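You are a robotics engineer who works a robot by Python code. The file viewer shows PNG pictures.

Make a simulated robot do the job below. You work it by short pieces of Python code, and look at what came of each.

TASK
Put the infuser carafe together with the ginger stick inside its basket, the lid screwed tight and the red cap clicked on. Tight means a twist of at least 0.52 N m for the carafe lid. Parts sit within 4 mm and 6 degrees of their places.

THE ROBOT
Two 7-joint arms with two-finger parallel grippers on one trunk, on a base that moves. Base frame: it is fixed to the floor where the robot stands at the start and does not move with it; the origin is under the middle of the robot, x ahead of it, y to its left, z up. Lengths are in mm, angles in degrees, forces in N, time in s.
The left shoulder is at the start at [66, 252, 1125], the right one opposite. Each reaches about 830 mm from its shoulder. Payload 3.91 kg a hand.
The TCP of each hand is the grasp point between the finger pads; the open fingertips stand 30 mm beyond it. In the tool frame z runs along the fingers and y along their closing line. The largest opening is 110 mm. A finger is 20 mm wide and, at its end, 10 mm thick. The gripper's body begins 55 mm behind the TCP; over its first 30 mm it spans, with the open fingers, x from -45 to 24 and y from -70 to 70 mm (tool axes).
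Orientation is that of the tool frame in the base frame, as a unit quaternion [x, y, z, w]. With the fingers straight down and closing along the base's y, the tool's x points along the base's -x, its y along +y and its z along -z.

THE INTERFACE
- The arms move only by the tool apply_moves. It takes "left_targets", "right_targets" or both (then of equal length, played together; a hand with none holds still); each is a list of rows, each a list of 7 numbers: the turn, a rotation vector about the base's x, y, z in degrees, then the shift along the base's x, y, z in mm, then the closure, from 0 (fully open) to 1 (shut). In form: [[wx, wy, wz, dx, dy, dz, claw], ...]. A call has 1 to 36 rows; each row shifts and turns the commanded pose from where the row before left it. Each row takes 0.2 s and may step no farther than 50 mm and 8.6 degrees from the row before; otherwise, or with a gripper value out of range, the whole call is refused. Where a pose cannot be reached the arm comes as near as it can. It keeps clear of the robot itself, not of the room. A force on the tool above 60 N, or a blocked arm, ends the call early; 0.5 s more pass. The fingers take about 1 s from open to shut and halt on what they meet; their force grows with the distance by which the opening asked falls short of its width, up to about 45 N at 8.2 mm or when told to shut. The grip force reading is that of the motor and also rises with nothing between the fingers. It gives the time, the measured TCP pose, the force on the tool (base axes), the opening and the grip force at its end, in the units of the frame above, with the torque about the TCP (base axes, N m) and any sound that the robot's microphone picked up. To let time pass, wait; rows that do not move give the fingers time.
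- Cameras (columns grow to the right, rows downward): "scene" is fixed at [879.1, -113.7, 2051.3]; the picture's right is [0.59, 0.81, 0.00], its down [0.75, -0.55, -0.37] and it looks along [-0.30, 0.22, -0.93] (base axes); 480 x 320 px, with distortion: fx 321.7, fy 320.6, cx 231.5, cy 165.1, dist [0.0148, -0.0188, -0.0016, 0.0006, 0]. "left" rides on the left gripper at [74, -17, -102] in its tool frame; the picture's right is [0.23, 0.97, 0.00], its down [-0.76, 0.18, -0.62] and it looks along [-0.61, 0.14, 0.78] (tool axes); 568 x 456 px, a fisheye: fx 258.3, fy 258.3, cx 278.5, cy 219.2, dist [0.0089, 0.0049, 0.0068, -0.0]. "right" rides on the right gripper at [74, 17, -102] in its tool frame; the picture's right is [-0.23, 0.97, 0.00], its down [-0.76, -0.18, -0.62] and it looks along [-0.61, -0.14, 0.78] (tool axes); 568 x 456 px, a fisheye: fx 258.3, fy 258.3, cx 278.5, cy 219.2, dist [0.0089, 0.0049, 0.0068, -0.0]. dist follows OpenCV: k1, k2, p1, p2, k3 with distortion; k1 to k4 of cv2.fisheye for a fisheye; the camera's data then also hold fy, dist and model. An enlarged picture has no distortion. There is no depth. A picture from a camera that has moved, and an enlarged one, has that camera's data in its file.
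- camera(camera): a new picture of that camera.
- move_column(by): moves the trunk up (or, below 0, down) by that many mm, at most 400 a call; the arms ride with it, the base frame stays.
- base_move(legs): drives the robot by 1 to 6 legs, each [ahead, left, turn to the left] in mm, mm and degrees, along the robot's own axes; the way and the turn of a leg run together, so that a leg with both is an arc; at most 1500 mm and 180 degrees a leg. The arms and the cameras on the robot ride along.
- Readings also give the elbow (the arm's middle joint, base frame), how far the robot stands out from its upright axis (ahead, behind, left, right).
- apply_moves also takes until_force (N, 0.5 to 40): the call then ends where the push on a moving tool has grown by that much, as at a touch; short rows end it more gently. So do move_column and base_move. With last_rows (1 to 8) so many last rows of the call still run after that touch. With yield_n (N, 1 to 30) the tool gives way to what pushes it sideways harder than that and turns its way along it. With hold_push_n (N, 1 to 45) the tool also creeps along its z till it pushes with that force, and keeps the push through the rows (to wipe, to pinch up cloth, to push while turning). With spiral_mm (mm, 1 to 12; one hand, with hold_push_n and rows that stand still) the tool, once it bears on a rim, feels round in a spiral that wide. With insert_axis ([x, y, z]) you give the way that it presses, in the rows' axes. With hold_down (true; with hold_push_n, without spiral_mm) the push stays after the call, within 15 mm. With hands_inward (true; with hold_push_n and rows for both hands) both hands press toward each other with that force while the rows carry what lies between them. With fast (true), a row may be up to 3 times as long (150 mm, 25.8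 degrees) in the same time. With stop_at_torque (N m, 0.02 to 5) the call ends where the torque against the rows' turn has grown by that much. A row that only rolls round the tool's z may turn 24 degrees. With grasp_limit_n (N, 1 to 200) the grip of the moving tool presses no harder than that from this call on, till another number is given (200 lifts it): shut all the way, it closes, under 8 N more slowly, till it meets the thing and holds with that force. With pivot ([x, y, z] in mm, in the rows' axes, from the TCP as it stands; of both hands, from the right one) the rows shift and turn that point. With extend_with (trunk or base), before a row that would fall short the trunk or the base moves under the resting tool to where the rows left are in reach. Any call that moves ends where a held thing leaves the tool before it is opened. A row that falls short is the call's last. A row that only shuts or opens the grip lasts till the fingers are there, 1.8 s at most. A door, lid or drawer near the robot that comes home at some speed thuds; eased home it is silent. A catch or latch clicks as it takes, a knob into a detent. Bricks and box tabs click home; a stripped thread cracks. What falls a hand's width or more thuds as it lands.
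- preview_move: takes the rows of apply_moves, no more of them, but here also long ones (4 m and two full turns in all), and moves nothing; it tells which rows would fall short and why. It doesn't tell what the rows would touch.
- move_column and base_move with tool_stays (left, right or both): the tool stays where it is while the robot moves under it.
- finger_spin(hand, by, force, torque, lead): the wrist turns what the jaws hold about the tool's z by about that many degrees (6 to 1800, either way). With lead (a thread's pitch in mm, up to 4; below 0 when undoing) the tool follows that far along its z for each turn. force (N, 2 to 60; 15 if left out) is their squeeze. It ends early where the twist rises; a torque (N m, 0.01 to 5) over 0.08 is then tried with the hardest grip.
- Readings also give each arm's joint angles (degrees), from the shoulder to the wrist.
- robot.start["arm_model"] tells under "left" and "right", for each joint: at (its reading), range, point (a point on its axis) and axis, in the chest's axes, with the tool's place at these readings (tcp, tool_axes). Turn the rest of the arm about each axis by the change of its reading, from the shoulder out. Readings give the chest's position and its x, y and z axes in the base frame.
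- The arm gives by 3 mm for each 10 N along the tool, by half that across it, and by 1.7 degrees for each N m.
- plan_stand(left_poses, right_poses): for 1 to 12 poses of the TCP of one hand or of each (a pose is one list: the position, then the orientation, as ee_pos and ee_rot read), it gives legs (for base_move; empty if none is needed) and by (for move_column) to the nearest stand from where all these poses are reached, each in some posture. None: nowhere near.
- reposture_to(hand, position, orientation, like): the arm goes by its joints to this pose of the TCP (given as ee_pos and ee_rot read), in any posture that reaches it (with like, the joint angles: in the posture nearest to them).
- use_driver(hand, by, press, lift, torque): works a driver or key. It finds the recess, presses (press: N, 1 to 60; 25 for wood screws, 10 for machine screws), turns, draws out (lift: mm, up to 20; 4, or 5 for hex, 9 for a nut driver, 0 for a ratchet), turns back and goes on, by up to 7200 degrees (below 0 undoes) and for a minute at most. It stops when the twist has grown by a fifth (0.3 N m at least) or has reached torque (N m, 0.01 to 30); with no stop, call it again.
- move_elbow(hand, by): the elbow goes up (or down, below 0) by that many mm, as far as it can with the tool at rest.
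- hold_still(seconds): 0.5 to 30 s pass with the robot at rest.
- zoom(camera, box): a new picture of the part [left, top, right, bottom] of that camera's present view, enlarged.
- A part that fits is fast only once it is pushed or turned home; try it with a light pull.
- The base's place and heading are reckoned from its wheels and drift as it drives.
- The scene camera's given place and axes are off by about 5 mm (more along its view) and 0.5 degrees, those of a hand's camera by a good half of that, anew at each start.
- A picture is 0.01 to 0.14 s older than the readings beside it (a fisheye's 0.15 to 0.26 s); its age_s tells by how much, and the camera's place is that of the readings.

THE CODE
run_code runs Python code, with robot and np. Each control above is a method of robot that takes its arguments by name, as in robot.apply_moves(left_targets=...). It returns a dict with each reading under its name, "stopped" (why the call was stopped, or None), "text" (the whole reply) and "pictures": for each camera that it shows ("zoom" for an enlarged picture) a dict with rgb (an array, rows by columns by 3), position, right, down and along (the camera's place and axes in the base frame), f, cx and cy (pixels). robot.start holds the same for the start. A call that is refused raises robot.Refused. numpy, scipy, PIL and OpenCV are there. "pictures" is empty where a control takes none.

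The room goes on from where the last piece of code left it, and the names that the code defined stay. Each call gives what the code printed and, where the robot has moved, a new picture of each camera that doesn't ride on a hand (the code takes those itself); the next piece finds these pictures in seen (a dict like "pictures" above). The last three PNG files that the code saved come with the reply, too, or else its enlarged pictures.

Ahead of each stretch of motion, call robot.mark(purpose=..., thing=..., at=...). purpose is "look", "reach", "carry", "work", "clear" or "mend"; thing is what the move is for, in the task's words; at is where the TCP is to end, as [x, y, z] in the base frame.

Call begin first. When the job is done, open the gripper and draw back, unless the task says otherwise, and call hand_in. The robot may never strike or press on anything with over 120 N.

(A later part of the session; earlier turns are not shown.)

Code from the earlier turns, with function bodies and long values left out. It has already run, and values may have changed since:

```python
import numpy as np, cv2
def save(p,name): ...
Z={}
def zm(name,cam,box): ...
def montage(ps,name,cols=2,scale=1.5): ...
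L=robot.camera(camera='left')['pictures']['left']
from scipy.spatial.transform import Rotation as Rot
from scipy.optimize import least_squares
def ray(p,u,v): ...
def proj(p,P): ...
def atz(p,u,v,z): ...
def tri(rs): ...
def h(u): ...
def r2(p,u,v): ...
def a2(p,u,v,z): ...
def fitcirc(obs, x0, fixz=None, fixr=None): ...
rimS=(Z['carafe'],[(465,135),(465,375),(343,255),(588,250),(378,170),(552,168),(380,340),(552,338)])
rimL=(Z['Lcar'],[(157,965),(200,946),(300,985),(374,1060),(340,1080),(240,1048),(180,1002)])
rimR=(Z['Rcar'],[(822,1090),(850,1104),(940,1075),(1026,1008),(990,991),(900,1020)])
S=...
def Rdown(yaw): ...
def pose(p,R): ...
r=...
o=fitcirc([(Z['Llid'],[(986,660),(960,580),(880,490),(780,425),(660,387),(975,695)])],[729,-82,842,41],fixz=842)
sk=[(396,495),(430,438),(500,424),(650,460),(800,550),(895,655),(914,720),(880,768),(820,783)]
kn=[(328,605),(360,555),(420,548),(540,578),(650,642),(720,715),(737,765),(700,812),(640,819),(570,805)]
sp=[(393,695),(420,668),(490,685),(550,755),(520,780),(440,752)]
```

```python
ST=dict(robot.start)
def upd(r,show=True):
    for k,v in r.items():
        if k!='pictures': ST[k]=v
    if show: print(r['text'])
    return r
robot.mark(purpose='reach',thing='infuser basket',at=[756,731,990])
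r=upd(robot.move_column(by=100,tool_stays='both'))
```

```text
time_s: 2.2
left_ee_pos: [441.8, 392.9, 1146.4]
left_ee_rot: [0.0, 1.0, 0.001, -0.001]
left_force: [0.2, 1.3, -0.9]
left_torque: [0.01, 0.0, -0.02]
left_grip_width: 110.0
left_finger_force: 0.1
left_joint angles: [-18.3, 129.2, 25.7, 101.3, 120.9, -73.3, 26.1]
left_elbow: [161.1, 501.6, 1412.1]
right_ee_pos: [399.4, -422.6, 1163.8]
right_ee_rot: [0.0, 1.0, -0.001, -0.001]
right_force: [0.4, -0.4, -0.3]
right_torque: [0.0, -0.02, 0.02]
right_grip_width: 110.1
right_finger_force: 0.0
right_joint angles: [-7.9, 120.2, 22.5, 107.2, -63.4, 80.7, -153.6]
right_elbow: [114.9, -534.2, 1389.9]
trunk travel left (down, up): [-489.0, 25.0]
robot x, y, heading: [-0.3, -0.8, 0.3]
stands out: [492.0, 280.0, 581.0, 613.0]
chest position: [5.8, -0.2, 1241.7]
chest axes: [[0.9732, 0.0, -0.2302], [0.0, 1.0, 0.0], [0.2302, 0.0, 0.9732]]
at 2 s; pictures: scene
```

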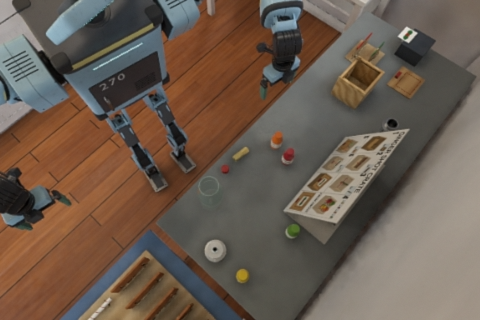

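```python
AM=robot.start['arm_model']
def fkc(hand,q):
    m=AM[hand]; T=np.eye(4); pts=[]
    for i in range(7):
        a=np.array(m['axis'][i]);a/=np.linalg.norm(a);p=np.array(m['point'][i])
        pts.append(T[:3,:3]@p+T[:3,3])
        Rr=Rot.from_rotvec(a*np.radians(q[i]-m['at'][i])).as_matrix()
        Ti=np.eye(4);Ti[:3,:3]=Rr;Ti[:3,3]=p-Rr@p;T=T@Ti
    return T[:3,:3]@np.array(m['tcp'])+T[:3,3], T[:3,:3]@np.array(m['tool_axes']).T, pts
CH0=np.array(ST['chest position']); CA0=np.array(ST['chest axes']).T
def chest(stand=None):
    if stand is None: return np.array(ST['chest position']),np.array(ST['chest axes']).T
    Rz=Rot.from_euler('z',stand[2],degrees=True).as_matrix()
    return Rz@CH0+[stand[0],stand[1],0],Rz@CA0
def fk(hand,q,stand=None):
    c,A=chest(stand);p,Rm,pts=fkc(hand,q);return c+A@p,A@Rm,[c+A@x for x in pts]
for hd in ('left','right'):
    p,Rm,pts=fk(hd,ST[hd+'_joint angles']);print(p,ST[hd+'_ee_pos'],Rot.from_matrix(Rm).as_quat(),pts[3])
def ik(hand,p,R,q0,stand=None,w=0.02,margin=3):
    rg=np.array(AM[hand]['range']);lo=rg[:,0]+margin;hi=rg[:,1]-margin
    q0=np.clip(q0,lo+.01,hi-.01)
    def res(q):
        pp,Rm,_=fk(hand,q,stand)
        return np.r_[pp-p,3*np.degrees((Rot.from_matrix(Rm)*R.inv()).as_rotvec()),w*(q-q0)]
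    s=least_squares(res,q0,bounds=(lo,hi),max_nfev=60)
    return s.x,np.linalg.norm(s.fun[:3]),np.linalg.norm(s.fun[3:6])/3
def track(hand,wps,q0,stand=None,n=6):
    from scipy.spatial.transform import Slerp
    q=np.array(q0,float);p,Rm,_=fk(hand,q,stand);R=Rot.from_matrix(Rm)
    for name,p1,R1 in wps:
        p1=np.array(p1,float);rv=(R1*R.inv()).as_rotvec();worst=0
        for t in np.linspace(0,1,n+1)[1:]:
            q,e,a=ik(hand,p+(p1-p)*t,Rot.from_rotvec(rv*t)*R,q,stand);worst=max(worst,e,a)
        print('  ',name,np.round(q),'err %.1f'%worst,'elbow',np.round(fk(hand,q,stand)[2][3]))
        p,R=p1,R1
    return q
for stand in [(150,350,12),(170,300,0),(180,270,5)]:
    print(stand)
    track('left',[('pre',[750,735,1080],Rdown(0)),('grasp',[756,731,989],Rdown(0)),('lift',[740,735,1200],Rdown(0))],ST['left_joint angles'],stand,n=3)
S=seen['scene']
print('crate',[atz(S,u,v,842) for u,v in [(333,94),(356,108)]])
print('crate top',tri([r2(L,888,502),ray(S,364,93)]),tri([r2(L,934,390),ray(S,338,77)]))
print('orange top',tri([r2(L,493,321),ray(S,279,135)]),'red top',tri([r2(L,465,411),ray(S,291,152)]))
```

```text
[ 443.3   393.38 1146.99] [441.8, 392.9, 1146.4] [-0.  1. -0. -0.] [ 163.86  501.42 1410.66]
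[ 400.05 -422.   1165.33] [399.4, -422.6, 1163.8] [-0.  1.  0. -0.] [ 115.28 -534.1  1392.38]
(150, 350, 12)
   pre [-63. 144.  71.  70. 103. -68.  19.] err 43.8 elbow [ 360.  829. 1295.]
   grasp [-63. 144.  57.  74. 106. -52.  21.] err 61.0 elbow [ 360.  831. 1288.]
   lift [-63. 144.  90.  66.  96. -87.  19.] err 46.2 elbow [ 359.  827. 1306.]
(170, 300, 0)
   pre [-49. 143.  35.  60. 129. -73.   5.] err 0.0 elbow [ 450.  740. 1343.]
   grasp [-60. 144.  36.  57. 129. -64.   5.] err 0.0 elbow [ 470.  733. 1295.]
   lift [-39. 144.  37.  55. 130. -87.   4.] err 0.0 elbow [ 431.  733. 1389.]
(180, 270, 5)
   pre [-60. 144.  56.  50. 116. -81.   3.] err 0.0 elbow [ 443.  722. 1303.]
   grasp [-63. 144.  45.  56. 122. -65.   4.] err 9.3 elbow [ 445.  725. 1283.]
   lift [-56. 144.  73.  45. 105. -99.   2.] err 0.0 elbow [ 437.  718. 1332.]
crate [array([484.26, 729.51, 842.  ]), array([596.1, 760.8, 842. ])]
crate top (array([593.92, 745.25, 963.52]), [1.4, 1.4]) (array([475.87, 716.22, 958.57]), [3.5, 3.5])
orange top (array([527.3 , 368.45, 930.29]), [2.7, 2.7]) red top (array([609.72, 359.72, 927.68]), [3.5, 3.5])
at 2 s; pictures: none, as the robot has not moved
```

```python
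def Rside(az,pitch):
    # tool z points to azimuth az, pitched down by pitch; camera underneath
    return Rot.from_euler('z',az,degrees=True)*Rot.from_euler('y',-(90-pitch),degrees=True)*Rot.from_quat([0,1,0,0])
def zt(R): return R.as_matrix()[:,2]
C=np.array([565,19,0.])
def leftseq(az=-70):
    return [('over',[565,19,1200],Rdown(-78)),('in',[565,19,1065],Rdown(-78)),('up',[565,19,1100],Rdown(-78)),('ging+',[483,195,980],Rdown(-78)),('ging',[483,195,874],Rdown(-78)),
     ('gover',C+[0,0,1120]-20*zt(Rside(az,0)),Rside(az,0)),('gin',C+[0,0,1060]-20*zt(Rside(az,0)),Rside(az,0)),('hold',C+[0,0,935]-15*zt(Rside(az,10)),Rside(az,10))]
def rightseq(y=20):
    return [('lid+',[729,-83,1000],Rdown(y)),('lid',[729,-83,893],Rdown(y)),('over',[565,19,1120],Rdown(y)),('on',[565,19,1070],Rdown(y)),('cap',[493,133,874],Rdown(y)),('capon',[565,19,1120],Rdown(y))]
for stand in [(180,0,0),(190,60,0),(200,200,-10),(220,200,-10)]:
    print(stand,'left');track('left',leftseq(),ST['left_joint angles'],stand,n=4)
    print(stand,'right');track('right',rightseq(),ST['right_joint angles'],stand,n=3)
```

```text
(180, 0, 0) left
   over [-54. 144.  90. 117. 111. -75.   4.] err 49.7 elbow [ 470.  423. 1347.]
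   in [-63. 144.  78. 122.  96. -64.   7.] err 51.6 elbow [ 485.  424. 1299.]
   up [-63. 144.  84. 121.  99. -69.   7.] err 50.7 elbow [ 485.  423. 1302.]
   ging+ [-63. 132.  60. 137.  82. -70.  10.] err 27.5 elbow [ 445.  481. 1280.]
   ging [-63. 144.  37. 130.  67. -47.  19.] err 7.8 elbow [ 483.  433. 1280.]
   gover [-63. 133.  49. 133. -74. -33. 153.] err 0.1 elbow [ 447.  479. 1276.]
   gin [-63. 144.  35. 127. -79. -49. 156.] err 0.1 elbow [ 483.  433. 1279.]
   hold [-63. 144.  31. 124. -77. -32. 156.] err 52.5 elbow [ 482.  435. 1278.]
(180, 0, 0) right
   lid+ [ -63.  144.   65.  100.  -84.   52. -138.] err 66.1 elbow [ 485. -426. 1292.]
   lid [ -63.  144.   51.  103.  -89.   35. -136.] err 104.0 elbow [ 485. -429. 1286.]
   over [ -63.  144.   86.  122.  -81.   65. -114.] err 75.1 elbow [ 485. -424. 1303.]
   on [ -63.  144.   78.  123.  -85.   59. -114.] err 71.9 elbow [ 485. -424. 1299.]
   cap [ -63.  144.   53.  132. -109.   27.  -99.] err 212.5 elbow [ 485. -428. 1287.]
   capon [ -63.  144.   86.  122.  -81.   65. -114.] err 147.6 elbow [ 485. -424. 1303.]
(190, 60, 0) left
   over [-55. 144.  90. 121. 109. -65.   8.] err 78.5 elbow [ 482.  483. 1343.]
   in [-63. 144.  78. 125.  94. -55.  10.] err 84.3 elbow [ 495.  484. 1299.]
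   up [-63. 144.  83. 124.  97. -59.  10.] err 83.1 elbow [ 495.  483. 1301.]
   ging+ [-63. 144.  61. 136.  83. -67.  20.] err 57.0 elbow [ 495.  486. 1290.]
   ging [-63. 144.  40. 132.  67. -43.  22.] err 37.1 elbow [ 493.  492. 1281.]
   gover [-63. 144.  51. 132. -58. -37. 142.] err 7.2 elbow [ 495.  488. 1286.]
   gin [-63. 144.  45. 130. -66. -36. 148.] err 31.3 elbow [ 494.  490. 1283.]
   hold [-63. 144.  38. 127. -66. -25. 147.] err 89.0 elbow [ 493.  492. 1280.]
(190, 60, 0) right
   lid+ [ -63.  144.   64.   96.  -82.   60. -143.] err 36.4 elbow [ 495. -366. 1292.]
   lid [ -63.  144.   48.  100.  -86.   39. -141.] err 70.5 elbow [ 494. -370. 1285.]
   over [ -63.  144.   88.  121.  -79.   76. -115.] err 42.0 elbow [ 494. -364. 1304.]
   on [ -63.  144.   79.  123.  -83.   68. -114.] err 39.2 elbow [ 495. -364. 1299.]
   cap [ -63.  144.   51.  133. -110.   30.  -99.] err 167.6 elbow [ 495. -369. 1286.]
   capon [ -63.  144.   88.  121.  -79.   76. -115.] err 105.0 elbow [ 494. -364. 1304.]
(200, 200, -10) left
   over [-58. 144.  90. 121. 104. -54.  19.] err 122.7 elbow [ 567.  565. 1327.]
   in [-63. 144.  76. 124.  91. -44.  21.] err 134.6 elbow [ 574.  564. 1298.]
   up [-63. 144.  81. 124.  94. -48.  20.] err 132.9 elbow [ 574.  564. 1300.]
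   ging+ [-63. 144.  64. 137.  82. -55.  33.] err 103.9 elbow [ 575.  566. 1292.]
   ging [-63. 144.  45. 135.  67. -37.  34.] err 89.0 elbow [ 574.  571. 1283.]
   gover [-63. 144.  61. 133. -32. -30. 124.] err 69.5 elbow [ 575.  567. 1291.]
   gin [-63. 144.  54. 131. -41. -29. 130.] err 91.0 elbow [ 575.  568. 1287.]
   hold [-63. 144.  45. 129. -42. -22. 130.] err 147.8 elbow [ 574.  571. 1283.]
(200, 200, -10) right
   lid+ [ -63.  144.   62.   89.  -79.   61. -162.] err 31.1 elbow [ 427. -273. 1291.]
   lid [ -63.  144.   47.   93.  -81.   40. -159.] err 64.3 elbow [ 425. -276. 1284.]
   over [ -63.  144.   87.  116.  -78.   88. -130.] err 26.1 elbow [ 426. -270. 1304.]
   on [ -63.  144.   79.  118.  -82.   80. -130.] err 6.6 elbow [ 427. -271. 1299.]
   cap [ -63.  144.   47.  132. -110.   35. -110.] err 107.1 elbow [ 425. -276. 1284.]
   capon [ -63.  144.   87.  116.  -78.   88. -130.] err 53.6 elbow [ 426. -270. 1304.]
(220, 200, -10) left
   over [-58. 144.  90. 123. 105. -54.  21.] err 123.2 elbow [ 585.  565. 1331.]
   in [-63. 144.  77. 127.  91. -44.  23.] err 135.1 elbow [ 594.  564. 1298.]
   up [-63. 144.  81. 126.  94. -48.  22.] err 133.4 elbow [ 594.  564. 1301.]
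   ging+ [-63. 144.  63. 140.  81. -54.  36.] err 105.0 elbow [ 595.  566. 1291.]
   ging [-63. 144.  44. 137.  65. -37.  37.] err 92.2 elbow [ 594.  571. 1283.]
   gover [-63. 144.  61. 135. -31. -31. 122.] err 71.7 elbow [ 595.  567. 1291.]
   gin [-63. 144.  54. 134. -40. -30. 128.] err 92.8 elbow [ 595.  568. 1287.]
   hold [-63. 144.  45. 131. -40. -23. 129.] err 149.1 elbow [ 594.  571. 1283.]
(220, 200, -10) right
   lid+ [ -63.  144.   62.   90.  -79.   63. -160.] err 22.8 elbow [ 447. -273. 1291.]
   lid [ -63.  144.   46.   95.  -82.   41. -157.] err 54.7 elbow [ 445. -277. 1284.]
   over [ -63.  144.   88.  119.  -77.   89. -127.] err 18.9 elbow [ 446. -270. 1304.]
   on [ -63.  144.   79.  121.  -82.   81. -127.] err 3.0 elbow [ 447. -271. 1299.]
   cap [ -63.  144.   46.  135. -112.   36. -107.] err 105.3 elbow [ 445. -277. 1284.]
   capon [ -63.  144.   88.  119.  -77.   89. -127.] err 51.1 elbow [ 446. -270. 1304.]
at 2 s; pictures: none, as the robot has not moved
```

```python
def seeds(hand,p,R,stand=None,n=60,seed=0):
    rng=np.random.default_rng(seed);rg=np.array(AM[hand]['range']);out=[]
    for _ in range(n):
        q,e,a=ik(hand,np.array(p,float),R,rng.uniform(rg[:,0],rg[:,1]),stand,w=0.002)
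        if e<1 and a<1: out.append(q)
    out.sort(key=lambda q:(q[1]>90,q[5]>0,q[0]));return out
stand=(200,200,-10)
for hd,p,R in (('left',[756,731,989],Rdown(-78)),('right',[729,-83,893],Rdown(0))):
    print(hd)
    for q in seeds(hd,p,R,stand,n=30): print(np.round(q),np.round(fk(hd,q,stand)[2][3]))
def tostand(p,R,stand):
    Rz=Rot.from_euler('z',-stand[2],degrees=True)
    return Rz.apply(np.array(p,float)-[stand[0],stand[1],0]),Rz*R
def cur(hand): return np.array(ST[hand+'_ee_pos'],float),Rot.from_quat(ST[hand+'_ee_rot'])
def prev(hand,wps,stand=None):
    p,R=cur(hand);rows=[]
    for n,p1,R1 in wps:
        p1=np.array(p1,float)
        if stand is not None: p1,R1=tostand(p1,R1,stand)
        rows.append([float(x) for x in list(np.degrees((R1*R.inv()).as_rotvec()))+list(p1-p)+[0]]);p,R=p1,R1
    print(robot.preview_move(**{hand+'_targets':rows})['text'])
bs=[('pre',[750,740,1080],Rdown(-78)),('grasp',[756,731,989],Rdown(-78)),('lift',[700,720,1200],Rdown(-78))]
prev('left',bs+leftseq(),stand); prev('right',rightseq(),stand)
```

```text
left
[  54.   57.  -14.   66.   54. -105.  -81.] [ 457.  691. 1115.]
[  56.   61.  -22.   66.   60. -102.  -79.] [ 453.  700. 1129.]
[ 105.   10.  104.   66.  -98.  -78. -143.] [ 602.  471. 1241.]
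[ 110.   11.  111.   66. -106.  -72. -142.] [ 600.  479. 1265.]
[ 129.   26.  144.   66. -152.  -53. -124.] [ 565.  553. 1344.]
[  52.   49.    1.   66. -141.  112.   92.] [ 470.  663. 1086.]
[  52.   53.   -6.   66. -134.  109.   96.] [ 463.  677. 1098.]
[ 83.  10.  72.  66. 117. 100.  41.] [ 585.  477. 1136.]
[121.  18. 129.  66.  51.  60.  45.] [ 586.  513. 1315.]
[ 130.   66. -144.   66.  -67.   68.  103.] [ 466.  709. 1283.]
[ 130.   66. -144.   66.  -67.   68.  103.] [ 466.  709. 1283.]
[-46. 117.  27.  66. 119. -65. -79.] [ 473.  701. 1298.]
[-46. 118.  25.  66. 120. -64. -79.] [ 474.  700. 1300.]
[-43. 122.  16.  66. 128. -60. -82.] [ 482.  688. 1315.]
[-59. 111.  52.  66. -75.  73. 105.] [ 459.  717. 1262.]
[-51. 114.  38.  66. -68.  69. 103.] [ 465.  710. 1281.]
[-51. 114.  37.  66. -67.  68. 103.] [ 466.  709. 1282.]
[-50. 115.  34.  66. -66.  67. 103.] [ 467.  708. 1285.]
[-46. 118.  26.  66. -60.  64. 101.] [ 473.  701. 1298.]
right
[  56.   -2.   -9.   66.    5. -109.   -1.] [ 428.  -78. 1014.]
[  62.   12.  -34.   66.   33. -103.   16.] [ 431. -149. 1037.]
[  62.   13.  -36.   66.   35. -102.   17.] [ 432. -154. 1041.]
[ 67.  18. -49.  66.  48. -97.  22.] [ 437. -180. 1063.]
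[ 75.  22. -66.  66.  61. -90.  28.] [ 445. -203. 1097.]
[ 58. -20.  21.  66. 150. 104. 160.] [ 438.    7. 1032.]
[  68.   19.  -52.   66. -130.   96. -157.] [ 438. -184. 1068.]
[  81.   24.  -77.   66. -110.   85. -150.] [ 451. -212. 1122.]
[  94.   24. -103.   66.  -91.   72. -147.] [ 468. -215. 1180.]
left hand would fall short: row 4, 5, 6, 7, 8, 9, 10, 11 (row 4: joint 2 at its end (1 is at the shoulder); short by 235.0 mm and 0.0 degrees; another posture of the arm reaches the last pose; with extend_with the robot looks for a place from which the rows are in reach)
right hand would fall short: row 1, 2, 3, 5, 6 (row 1: joint 1, 2 at its end (1 is at the shoulder); short by 44.0 mm and 4.0 degrees; another posture of the arm reaches the last pose; with extend_with the robot looks for a place from which the rows are in reach)
at 2 s; pictures: scene
```

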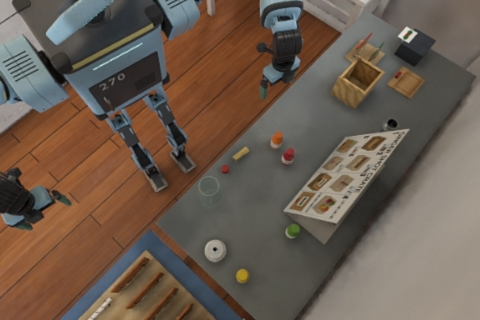

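```python
for stand in [(200,200,-10),(190,210,-15),(200,190,-5)]:
    print(stand,'left')
    q,e,a=ik('left',np.array([600,680,1170.]),Rdown(-78),[90,70,-80,90,100,-80,-75],stand);print(np.round(q),e,a)
    track('left',bs+[('mid',[600,350,1200],Rdown(-78))]+leftseq(),q,stand,n=4)
    print(stand,'right')
    q,e,a=ik('right',np.array([680,-150,1150.]),Rdown(0),[85,35,-77,70,-105,85,-150],stand);print(np.round(q),e,a)
    track('right',rightseq(0),q,stand,n=3)
```

```text
(200, 200, -10) left
[ 101.   95.  -66.  108.   97. -110.  -53.] 0.004274809265221322 0.0014940533632084006
   pre [ 95.  73. -72.  67.  84. -98. -75.] err 0.0 elbow [ 444.  728. 1229.]
   grasp [ 86.  72. -75.  66.  86. -86. -74.] err 0.0 elbow [ 449.  723. 1204.]
   lift [ 126.   78.  -90.   78.   90. -112.  -68.] err 0.0 elbow [ 415.  742. 1275.]
   mid [126.  51. -89. 119. 112. -99.   2.] err 0.0 elbow [ 521.  642. 1328.]
   over [126.  -6. -90.  77. 112. -93.  15.] err 0.0 elbow [ 556.  326. 1362.]
   in [115.  -6. -99.  83. 102. -81.  19.] err 0.0 elbow [ 575.  325. 1296.]
   up [117.  -6. -97.  83. 105. -84.  19.] err 0.0 elbow [ 572.  327. 1314.]
   ging+ [ 111.   18. -110.  128.   85.  -71.   42.] err 0.0 elbow [ 601.  462. 1271.]
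   ging [ 100.   15. -120.  120.   70.  -66.   43.] err 0.0 elbow [ 601.  446. 1201.]
   gover [ 69.  26. -81. 127. -11. -37.  69.] err 0.0 elbow [ 547.  516. 1067.]
   gin [ 60.  26. -80. 122. -22. -30.  70.] err 0.0 elbow [ 515.  522. 1026.]
   hold [ 54.  24. -85. 109. -25. -24.  70.] err 0.0 elbow [491. 516. 998.]
(200, 200, -10) right
[ 103.   39.  -71.   83.  -93.  108. -146.] 0.0028457715021432055 0.00043376686455074066
   lid+ [  91.   27.  -77.   73. -102.   93. -146.] err 0.0 elbow [ 458. -230. 1178.]
   lid [  83.   25.  -81.   66. -107.   83. -149.] err 0.0 elbow [ 454. -214. 1131.]
   over [  98.   32.  -71.  114.  -87.  106. -107.] err 0.0 elbow [ 448. -253. 1221.]
   on [  94.   33.  -75.  116.  -93.  103. -108.] err 0.0 elbow [ 442. -257. 1195.]
   cap [  74.   17.  -93.  113. -120.   90.  -93.] err 0.0 elbow [ 449. -172. 1077.]
   capon [  97.   31.  -70.  114.  -88.  108. -107.] err 0.0 elbow [ 449. -251. 1216.]
(190, 210, -15) left
[  98.  102.  -64.  110.   99. -109.  -53.] 0.004668571395205428 0.0014889256920182705
   pre [ 92.  80. -70.  71.  85. -98. -73.] err 0.0 elbow [ 444.  738. 1231.]
   grasp [ 83.  79. -75.  70.  88. -84. -72.] err 0.0 elbow [ 449.  733. 1212.]
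   lift [ 149.   84. -114.   81.   91. -112.  -66.] err 0.1 elbow [ 416.  750. 1274.]
   mid [ 144.   54. -110.  121.  117.  -91.    0.] err 0.0 elbow [ 511.  645. 1373.]
   over [ 135.   -3. -103.   78.  124.  -84.   13.] err 0.0 elbow [ 543.  327. 1404.]
   in [ 124.   -5. -112.   84.  115.  -70.   18.] err 0.0 elbow [ 566.  314. 1346.]
   up [ 127.   -4. -109.   84.  117.  -74.   16.] err 0.0 elbow [ 562.  319. 1362.]
   ging+ [ 126.   14. -125.  129.   91.  -54.   45.] err 0.0 elbow [ 593.  420. 1350.]
   ging [ 113.    9. -134.  121.   74.  -49.   52.] err 0.0 elbow [ 607.  389. 1270.]
   gover [ 82.  30. -92. 128. -21. -43.  88.] err 0.0 elbow [ 588.  510. 1125.]
   gin [ 73.  30. -93. 123. -33. -39.  91.] err 0.0 elbow [ 567.  515. 1081.]
   hold [ 65.  27. -98. 110. -38. -33.  93.] err 0.0 elbow [ 546.  504. 1043.]
(190, 210, -15) right
[ 104.   30.  -72.   72.  -95.  107. -153.] 0.0017710728577782708 0.001063650490605138
   lid+ [  93.   18.  -78.   60. -103.   92. -154.] err 0.0 elbow [ 441. -194. 1184.]
   lid [  84.   14.  -81.   52. -107.   82. -157.] err 0.0 elbow [ 438. -173. 1135.]
   over [  99.   26.  -72.  108.  -89.  107. -114.] err 0.0 elbow [ 418. -238. 1222.]
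   on [  94.   27.  -75.  109.  -94.  103. -115.] err 0.0 elbow [ 413. -241. 1195.]
   cap [  75.   14.  -93.  109. -119.   90. -100.] err 0.0 elbow [ 416. -165. 1079.]
   capon [  98.   26.  -71.  108.  -90.  108. -114.] err 0.0 elbow [ 419. -237. 1217.]
(200, 190, -5) left
[ 104.   86.  -69.  103.   95. -111.  -55.] 0.0036638327460850506 0.0014706758563611064
   pre [ 99.  64. -75.  59.  83. -98. -79.] err 0.0 elbow [ 446.  707. 1231.]
   grasp [ 89.  62. -77.  58.  84. -87. -78.] err 0.0 elbow [ 450.  702. 1199.]
   lift [ 117.   69.  -81.   71.   88. -112.  -71.] err 0.0 elbow [ 413.  726. 1276.]
   mid [ 118.   46.  -80.  115.  109. -104.   -0.] err 0.0 elbow [ 509.  633. 1308.]
   over [122. -10. -84.  74. 107. -98.  13.] err 0.0 elbow [ 543.  323. 1341.]
   in [110.  -9. -94.  81.  97. -86.  17.] err 0.0 elbow [ 560.  327. 1273.]
   up [113.  -9. -91.  80. 100. -89.  16.] err 0.0 elbow [ 558.  328. 1291.]
   ging+ [ 105.   17. -104.  126.   83.  -78.   36.] err 0.0 elbow [ 579.  481. 1237.]
   ging [  94.   15. -114.  118.   68.  -72.   36.] err 0.0 elbow [ 573.  470. 1171.]
   gover [ 64.  22. -75. 125.  -1. -32.  54.] err 0.0 elbow [ 506.  514. 1039.]
   gin [ 55.  22. -75. 119.  -9. -25.  53.] err 0.0 elbow [ 472.  519. 1004.]
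   hold [ 50.  21. -80. 107. -11. -19.  52.] err 0.0 elbow [450. 514. 982.]
(200, 190, -5) right
[ 102.   46.  -70.   90.  -91.  109. -142.] 0.00395746835388256 0.00043778992039214
   lid+ [  90.   35.  -77.   80. -102.   94. -141.] err 0.0 elbow [ 472. -253. 1177.]
   lid [  81.   32.  -80.   74. -107.   83. -144.] err 0.0 elbow [ 467. -239. 1130.]
   over [  98.   36.  -71.  119.  -86.  106. -103.] err 0.0 elbow [ 472. -262. 1222.]
   on [  93.   37.  -74.  120.  -92.  102. -104.] err 0.0 elbow [ 466. -266. 1196.]
   cap [  74.   20.  -93.  116. -121.   91.  -89.] err 0.0 elbow [ 474. -175. 1076.]
   capon [  97.   36.  -69.  119.  -86.  107. -102.] err 0.0 elbow [ 473. -260. 1216.]
at 2 s; pictures: none, as the robot has not moved
```

```python
stand=(195,200,-8)
pp,RR=tostand([735,745,1150],Rdown(-78),stand)
q,e,a=ik('left',pp,RR,[108,72,-82,70,90,-100,-73]);print(pp,np.round(q),e,a)
q0=np.array(ST['left_joint angles'])
for t in np.linspace(0,1,6):
    p,Rm,pts=fk('left',q0+(q-q0)*t);print(np.round(p),Rm[:,2],np.round(pts[3]))
robot.mark(purpose='reach',thing='infuser basket',at=[756,731,990])
r=upd(robot.reposture_to(hand='left',position=[float(x) for x in pp],orientation=[float(x) for x in RR.as_quat()],like=[float(x) for x in q]))
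```

```text
[ 458.9   614.85 1150.  ] [ 112.   70.  -83.   64.   86. -105.  -76.] 0.0016740492564517543 0.000684913040182174
[ 443.  393. 1147.] [-0. -0. -1.] [ 164.  501. 1411.]
[ 401.  553. 1193.] [ 0.12  0.04 -0.99] [  70.  547. 1388.]
[ 351.  642. 1164.] [ 0.15 -0.03 -0.99] [  24.  575. 1322.]
[ 353.  660. 1109.] [ 0.12 -0.13 -0.98] [  40.  585. 1255.]
[ 402.  638. 1092.] [ 0.05 -0.15 -0.99] [ 101.  577. 1229.]
[ 459.  615. 1150.] [ 0.  0. -1.] [ 167.  553. 1262.]
time_s: 7.6
left_ee_pos: [458.6, 616.2, 1151.1]
left_ee_rot: [0.573, 0.82, 0.0, 0.001]
left_force: [-0.5, -0.1, 0.5]
left_torque: [0.05, 0.0, -0.03]
left_grip_width: 110.0
left_finger_force: 0.0
left_joint angles: [107.5, 69.1, -75.8, 63.5, 83.1, -106.9, -76.5]
left_elbow: [168.7, 554.5, 1252.7]
right_ee_pos: [398.8, -421.6, 1164.3]
right_ee_rot: [0.0, 1.0, -0.001, 0.0]
right_force: [-0.2, -0.4, -0.2]
right_torque: [0.0, 0.0, -0.01]
right_grip_width: 110.1
right_finger_force: 0.0
right_joint angles: [-7.8, 120.2, 22.5, 107.2, -63.4, 80.7, -153.6]
right_elbow: [114.7, -535.7, 1393.1]
trunk travel left (down, up): [-489.0, 25.0]
robot x, y, heading: [-0.3, -0.8, 0.3]
stands out: [528.0, 280.0, 705.0, 613.0]
chest position: [5.6, -0.1, 1241.8]
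chest axes: [[0.9733, 0.0, -0.2295], [0.0, 1.0, -0.0001], [0.2295, 0.0001, 0.9733]]
at 8 s; pictures: scene
```

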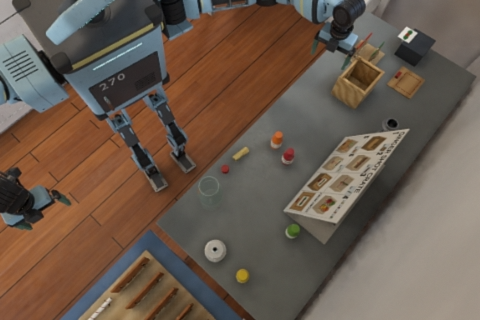

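```python
L1=robot.camera(camera='left')['pictures']['left']; montage([L1],'l.png',1,2)
def zat(name,cam,P,half,pic=None,scale=2):
    pic=pic or robot.camera(camera=cam)['pictures'][cam]
    u,v=proj(pic,np.array(P,float))[0];H,W=pic['rgb'].shape[:2]
    hv=half*(2/3 if cam=='scene' else 1)
    box=[max(0,u-half),max(0,v-hv),min(W,u+half),min(H,v+hv)]
    p=zm(name,cam,[int(round(b)) for b in box]); montage([p],name+'.png',1,scale); return p
zat('Lb1','left',[770,710,970],80,L1)
print(proj(L1,[[818,660,1097],[756,731,972]])*2)
```

```text
[[1013.06  559.06]
 [ 968.86  353.86]]
at 8 s; pictures: l.png, Lb1.png
```

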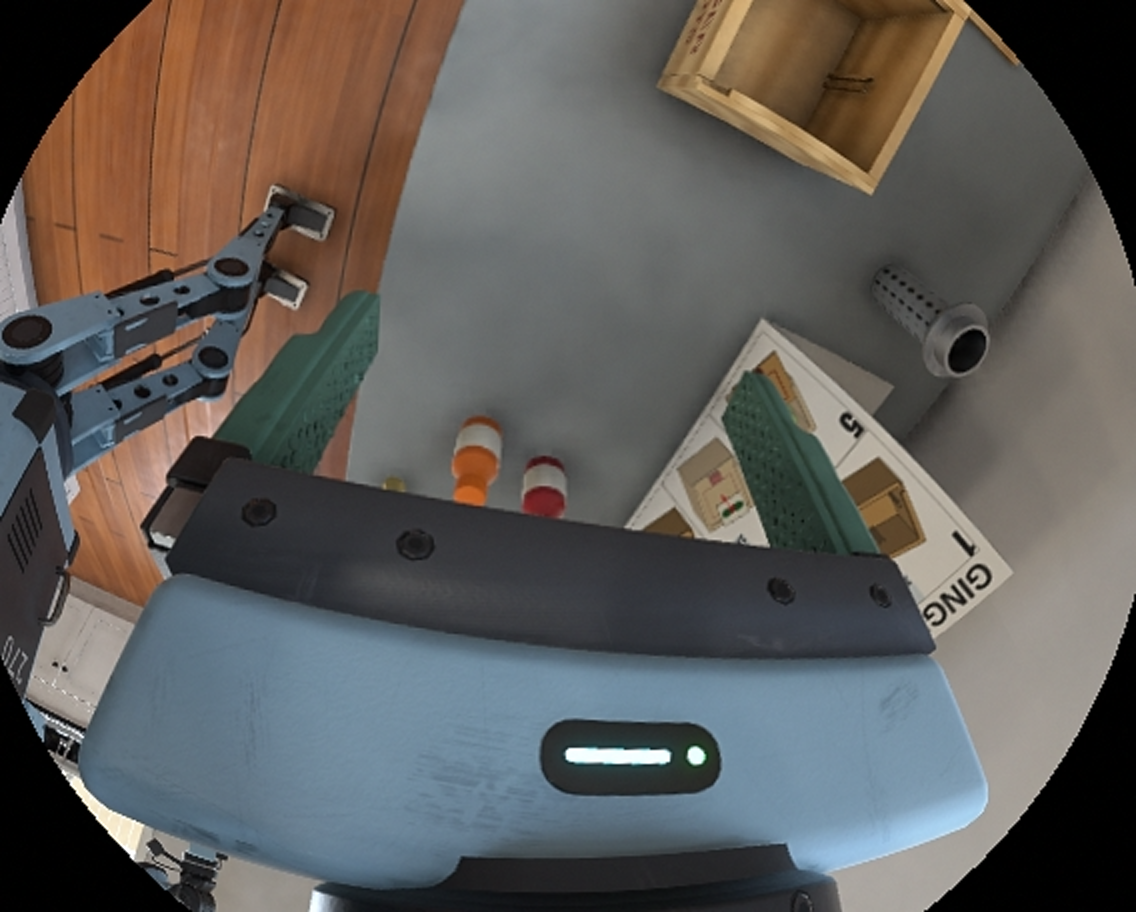

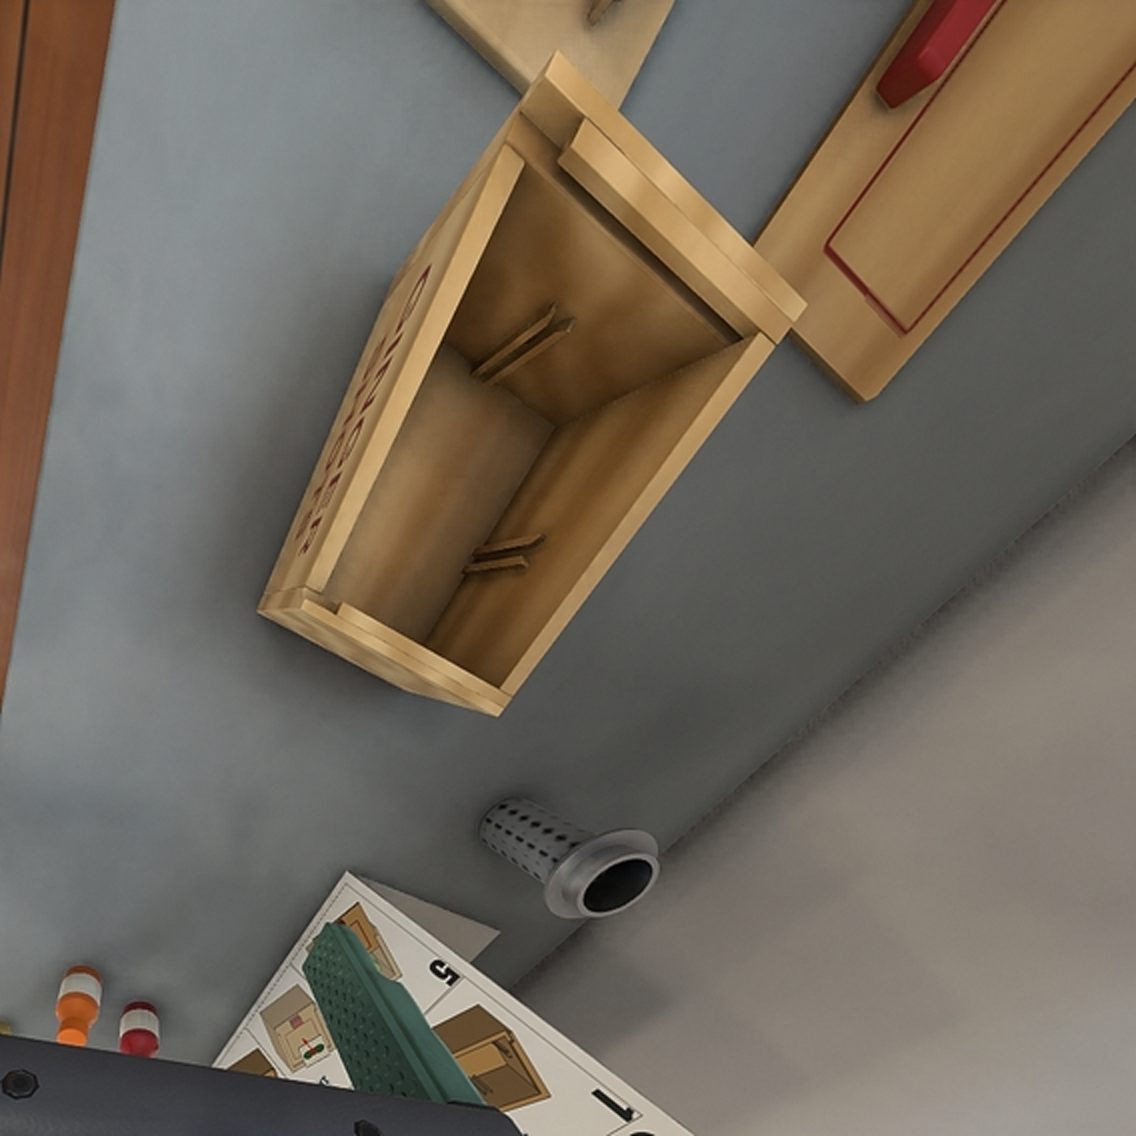

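```python
print('sign top',tri([r2(L1,1013,572),r2(Z['basket'],712,375)]),'basket top',tri([r2(Z['Lb1'],617,885),r2(Z['basket'],509,308)]))
robot.mark(purpose='reach',thing='infuser basket',at=[756,731,990])
r=upd(robot.base_move(legs=[[181,213,-8.3]]))
L2=robot.camera(camera='left')['pictures']['left']; montage([L2],'l.png',1,2)
zat('Lb2','left',[756,731,930],60,L2)
R2=robot.camera(camera='right')['pictures']['right']; montage([R2],'r.png',1,2)
```

```text
sign top (array([ 819.39,  655.15, 1104.56]), [0.6, 0.6]) basket top (array([756.48, 732.75, 967.71]), [0.4, 0.4])
time_s: 10.2
left_ee_pos: [736.1, 742.8, 1151.7]
left_ee_rot: [0.632, 0.775, 0.001, 0.002]
left_force: [-1.2, -0.5, -0.2]
left_torque: [0.02, -0.02, 0.01]
left_grip_width: 110.0
left_finger_force: 0.0
left_joint angles: [107.5, 69.1, -75.7, 63.5, 83.2, -106.9, -76.5]
left_elbow: [442.9, 721.8, 1254.9]
right_ee_pos: [528.2, -275.7, 1165.4]
right_ee_rot: [0.072, 0.997, 0.0, 0.0]
right_force: [0.5, 0.4, 0.0]
right_torque: [0.0, -0.02, 0.03]
right_grip_width: 110.1
right_finger_force: 0.0
right_joint angles: [-7.8, 120.2, 22.5, 107.2, -63.4, 80.7, -153.6]
right_elbow: [233.9, -344.9, 1392.6]
trunk travel left (down, up): [-489.0, 25.0]
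robot x, y, heading: [195.3, 200.7, -8.2]
stands out: [528.0, 280.0, 704.0, 614.0]
chest position: [199.4, 199.9, 1240.1]
chest axes: [[0.9634, -0.14, -0.2286], [0.1441, 0.9896, 0.0009], [0.2261, -0.0338, 0.9735]]
at 10 s; pictures: scene, l.png, Lb2.png, r.png
```

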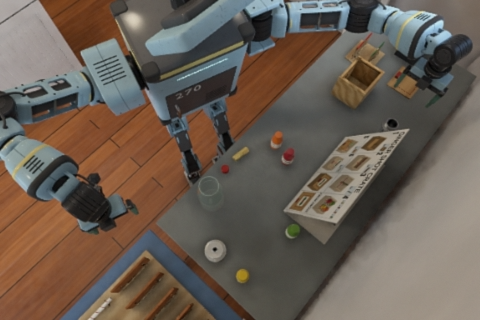

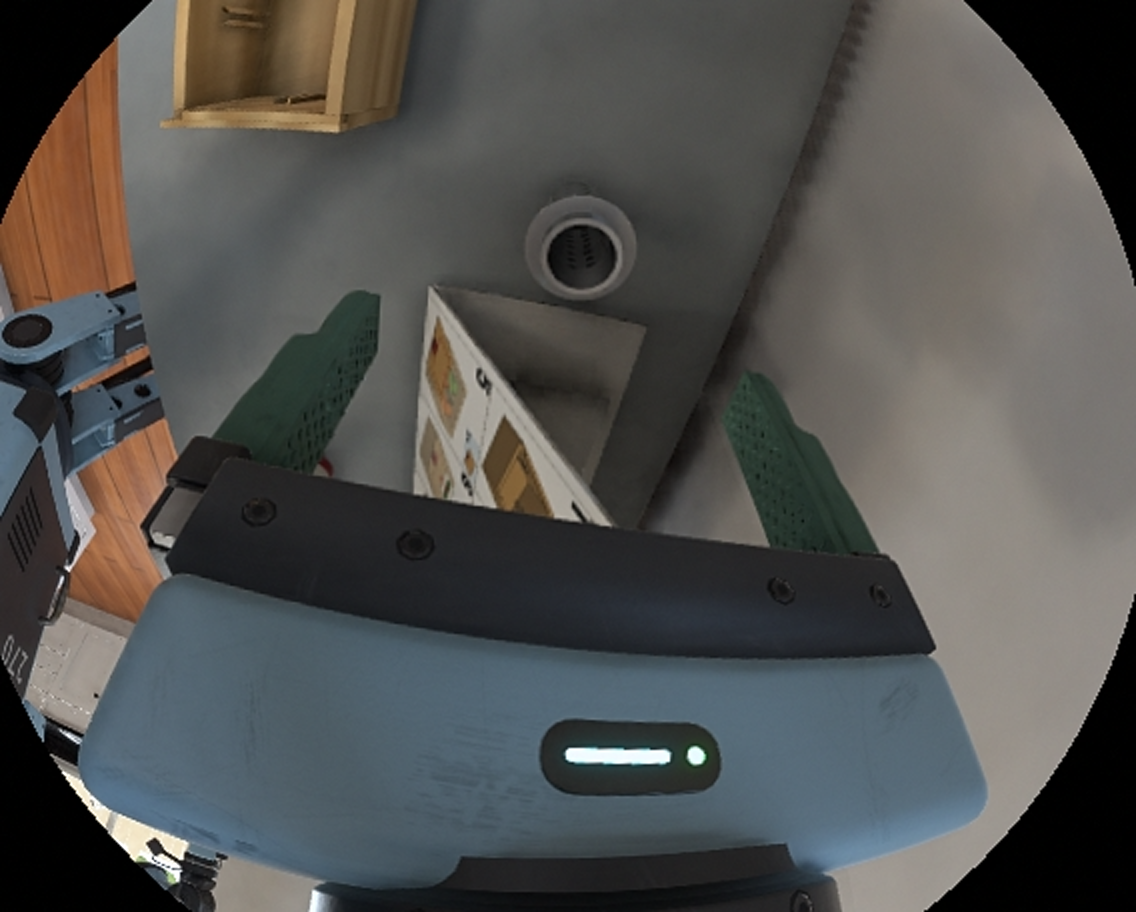

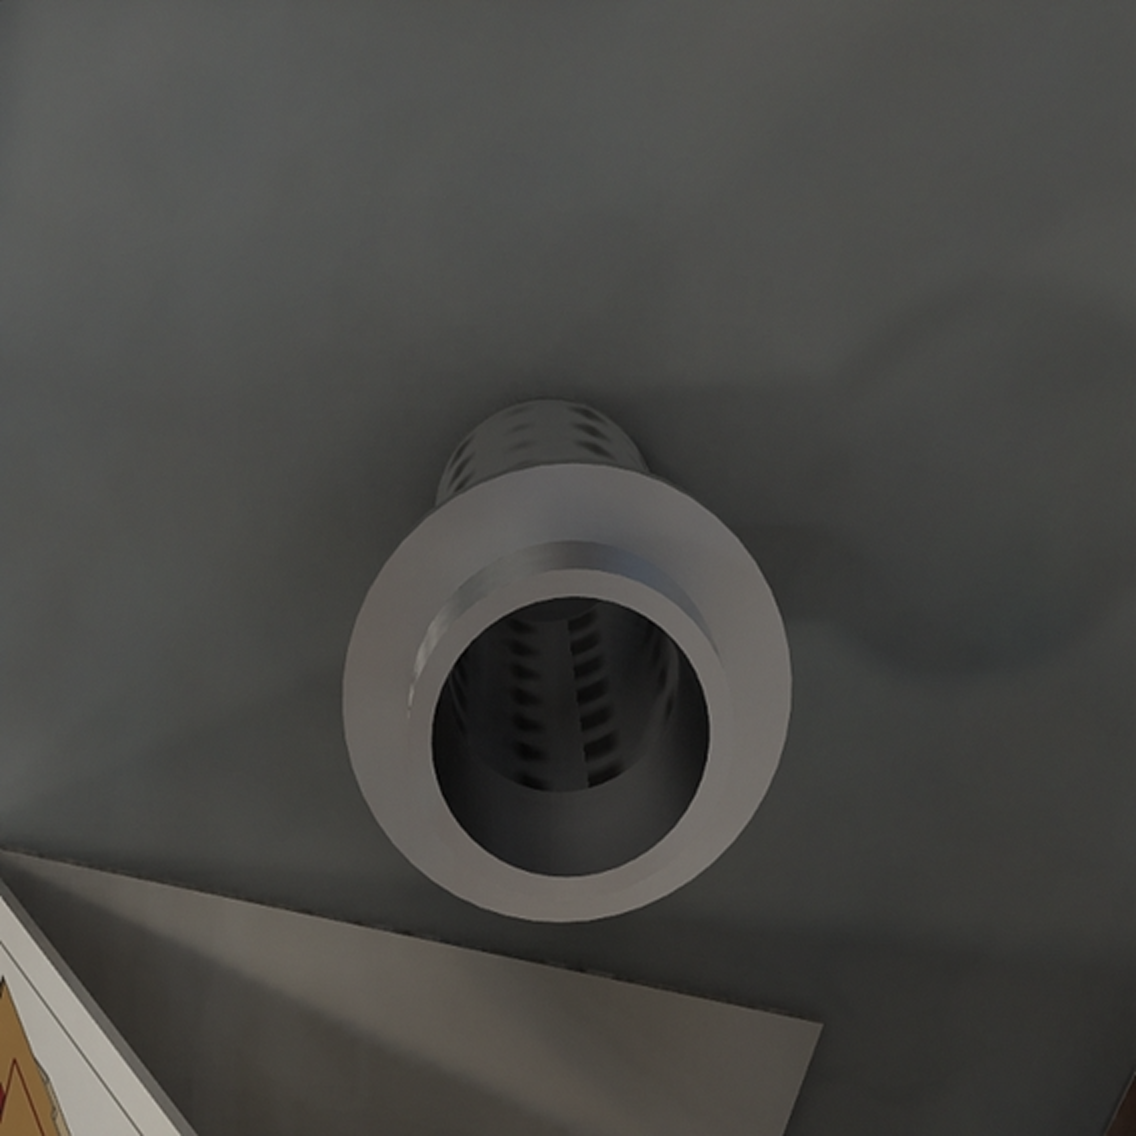

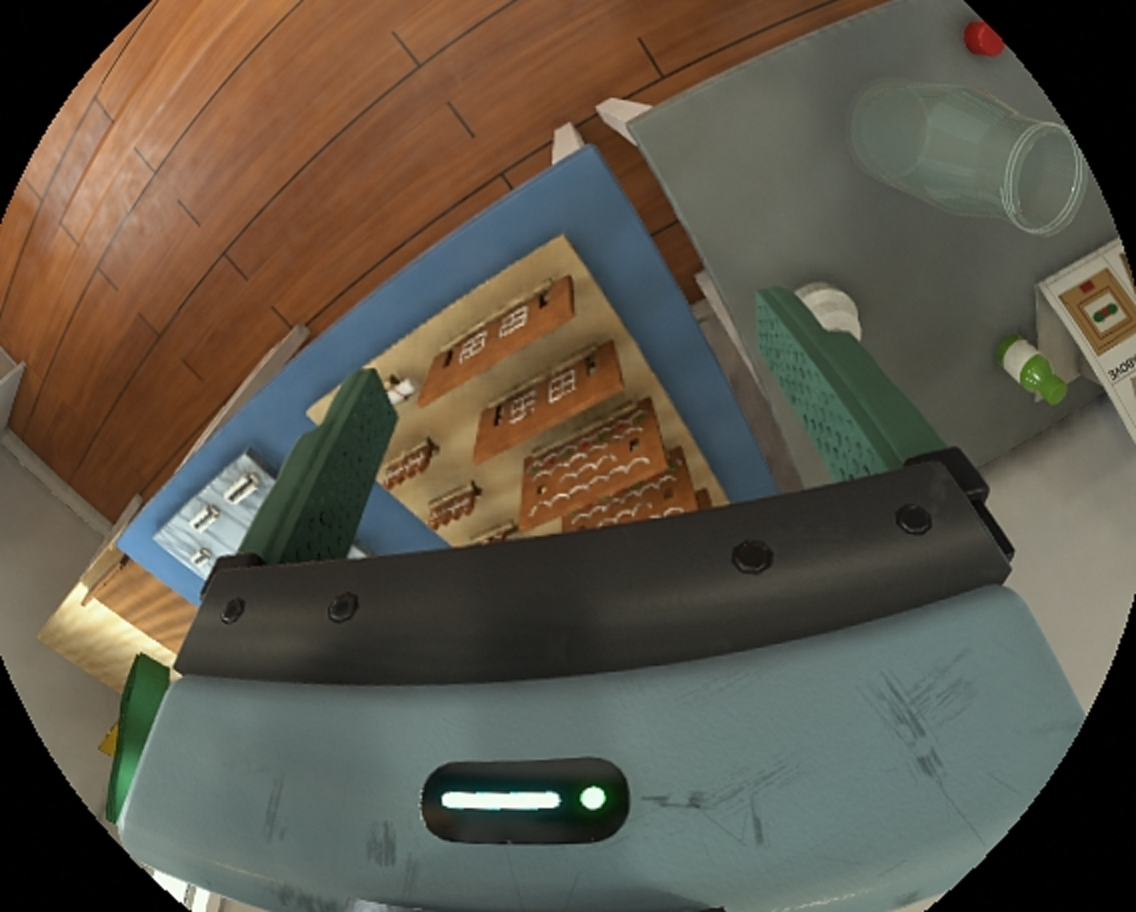

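```python
inn=[(571,596),(432,740),(710,732),(570,877),(470,640),(672,640),(475,840),(668,836)]
fl=[(570,463),(343,695),(792,685),(565,922),(410,530),(730,530),(410,855),(725,853)]
for z in (964,968,972): print('inner',fitcirc([(Z['Lb2'],inn)],[756,731,z,20],fixz=z))
for z in (945,950,955): print('flange',fitcirc([(Z['Lb2'],fl)],[756,731,z,33],fixz=z))
def intool(p,hand):
    t,R=cur(hand);q=dict(p);Ri=R.inv()
    q['position']=Ri.apply(p['position']-t)
    for k in ('right','down','along'): q[k]=Ri.apply(p[k])
    return q
Lt=intool(L2,'left');Rt=intool(R2,'right');print(Lt['position'],Rt['position'])
zat('Lf1','left',cur('left')[0]+cur('left')[1].apply([0,-55,25]),30,L2)
zat('Lf2','left',cur('left')[0]+cur('left')[1].apply([0,55,25]),30,L2)
zat('Rf1','right',cur('right')[0]+cur('right')[1].apply([0,-55,25]),30,R2)
zat('Rf2','right',cur('right')[0]+cur('right')[1].apply([0,55,25]),30,R2)
FT={n:intool(Z[n],'left' if n[0]=='L' else 'right') for n in ('Lf1','Lf2','Rf1','Rf2')}
ims=[]
for n in FT:
    im=Z[n]['rgb'].copy()
    for P in [[x,y,30] for x in (-10,0,10) for y in (-55,55)]:
        u,v=proj(FT[n],np.array(P,float))[0]
        if 0<u<568 and 0<v<568: cv2.circle(im,(int(round(u)),int(round(v))),3,(255,0,0),-1)
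    ims.append(im)
zat('Rc2','right',[565,19,960],62,R2)
montage(ims,'f.png',2,1)
```

```text
inner (array([758.68, 727.75, 964.  ,  20.36]), array([ 0. , -0.1,  0. , -0. ,  0.3, -0.3, -0.2,  0.2]))
inner (array([757.93, 728.88, 968.  ,  20.08]), array([ 0. , -0.1,  0. , -0. ,  0.3, -0.3, -0.2,  0.2]))
inner (array([757.18, 730.02, 972.  ,  19.8 ]), array([ 0. , -0.1,  0. , -0. ,  0.3, -0.3, -0.2,  0.2]))
flange (array([759.44, 726.93, 945.  ,  34.55]), array([-0.1,  0.1, -0.1,  0.2,  0.4, -0.2, -0.5,  0.3]))
flange (array([758.55, 728.28, 950.  ,  33.99]), array([-0.1,  0.1, -0.1,  0.2,  0.4, -0.2, -0.5,  0.3]))
flange (array([757.66, 729.63, 955.  ,  33.44]), array([-0.1,  0.1, -0.1,  0.2,  0.4, -0.2, -0.5,  0.3]))
[  72.35  -17.25 -103.  ] [  73.74   17.89 -101.1 ]
at 10 s; pictures: Rf2.png, Rc2.png, f.png
```

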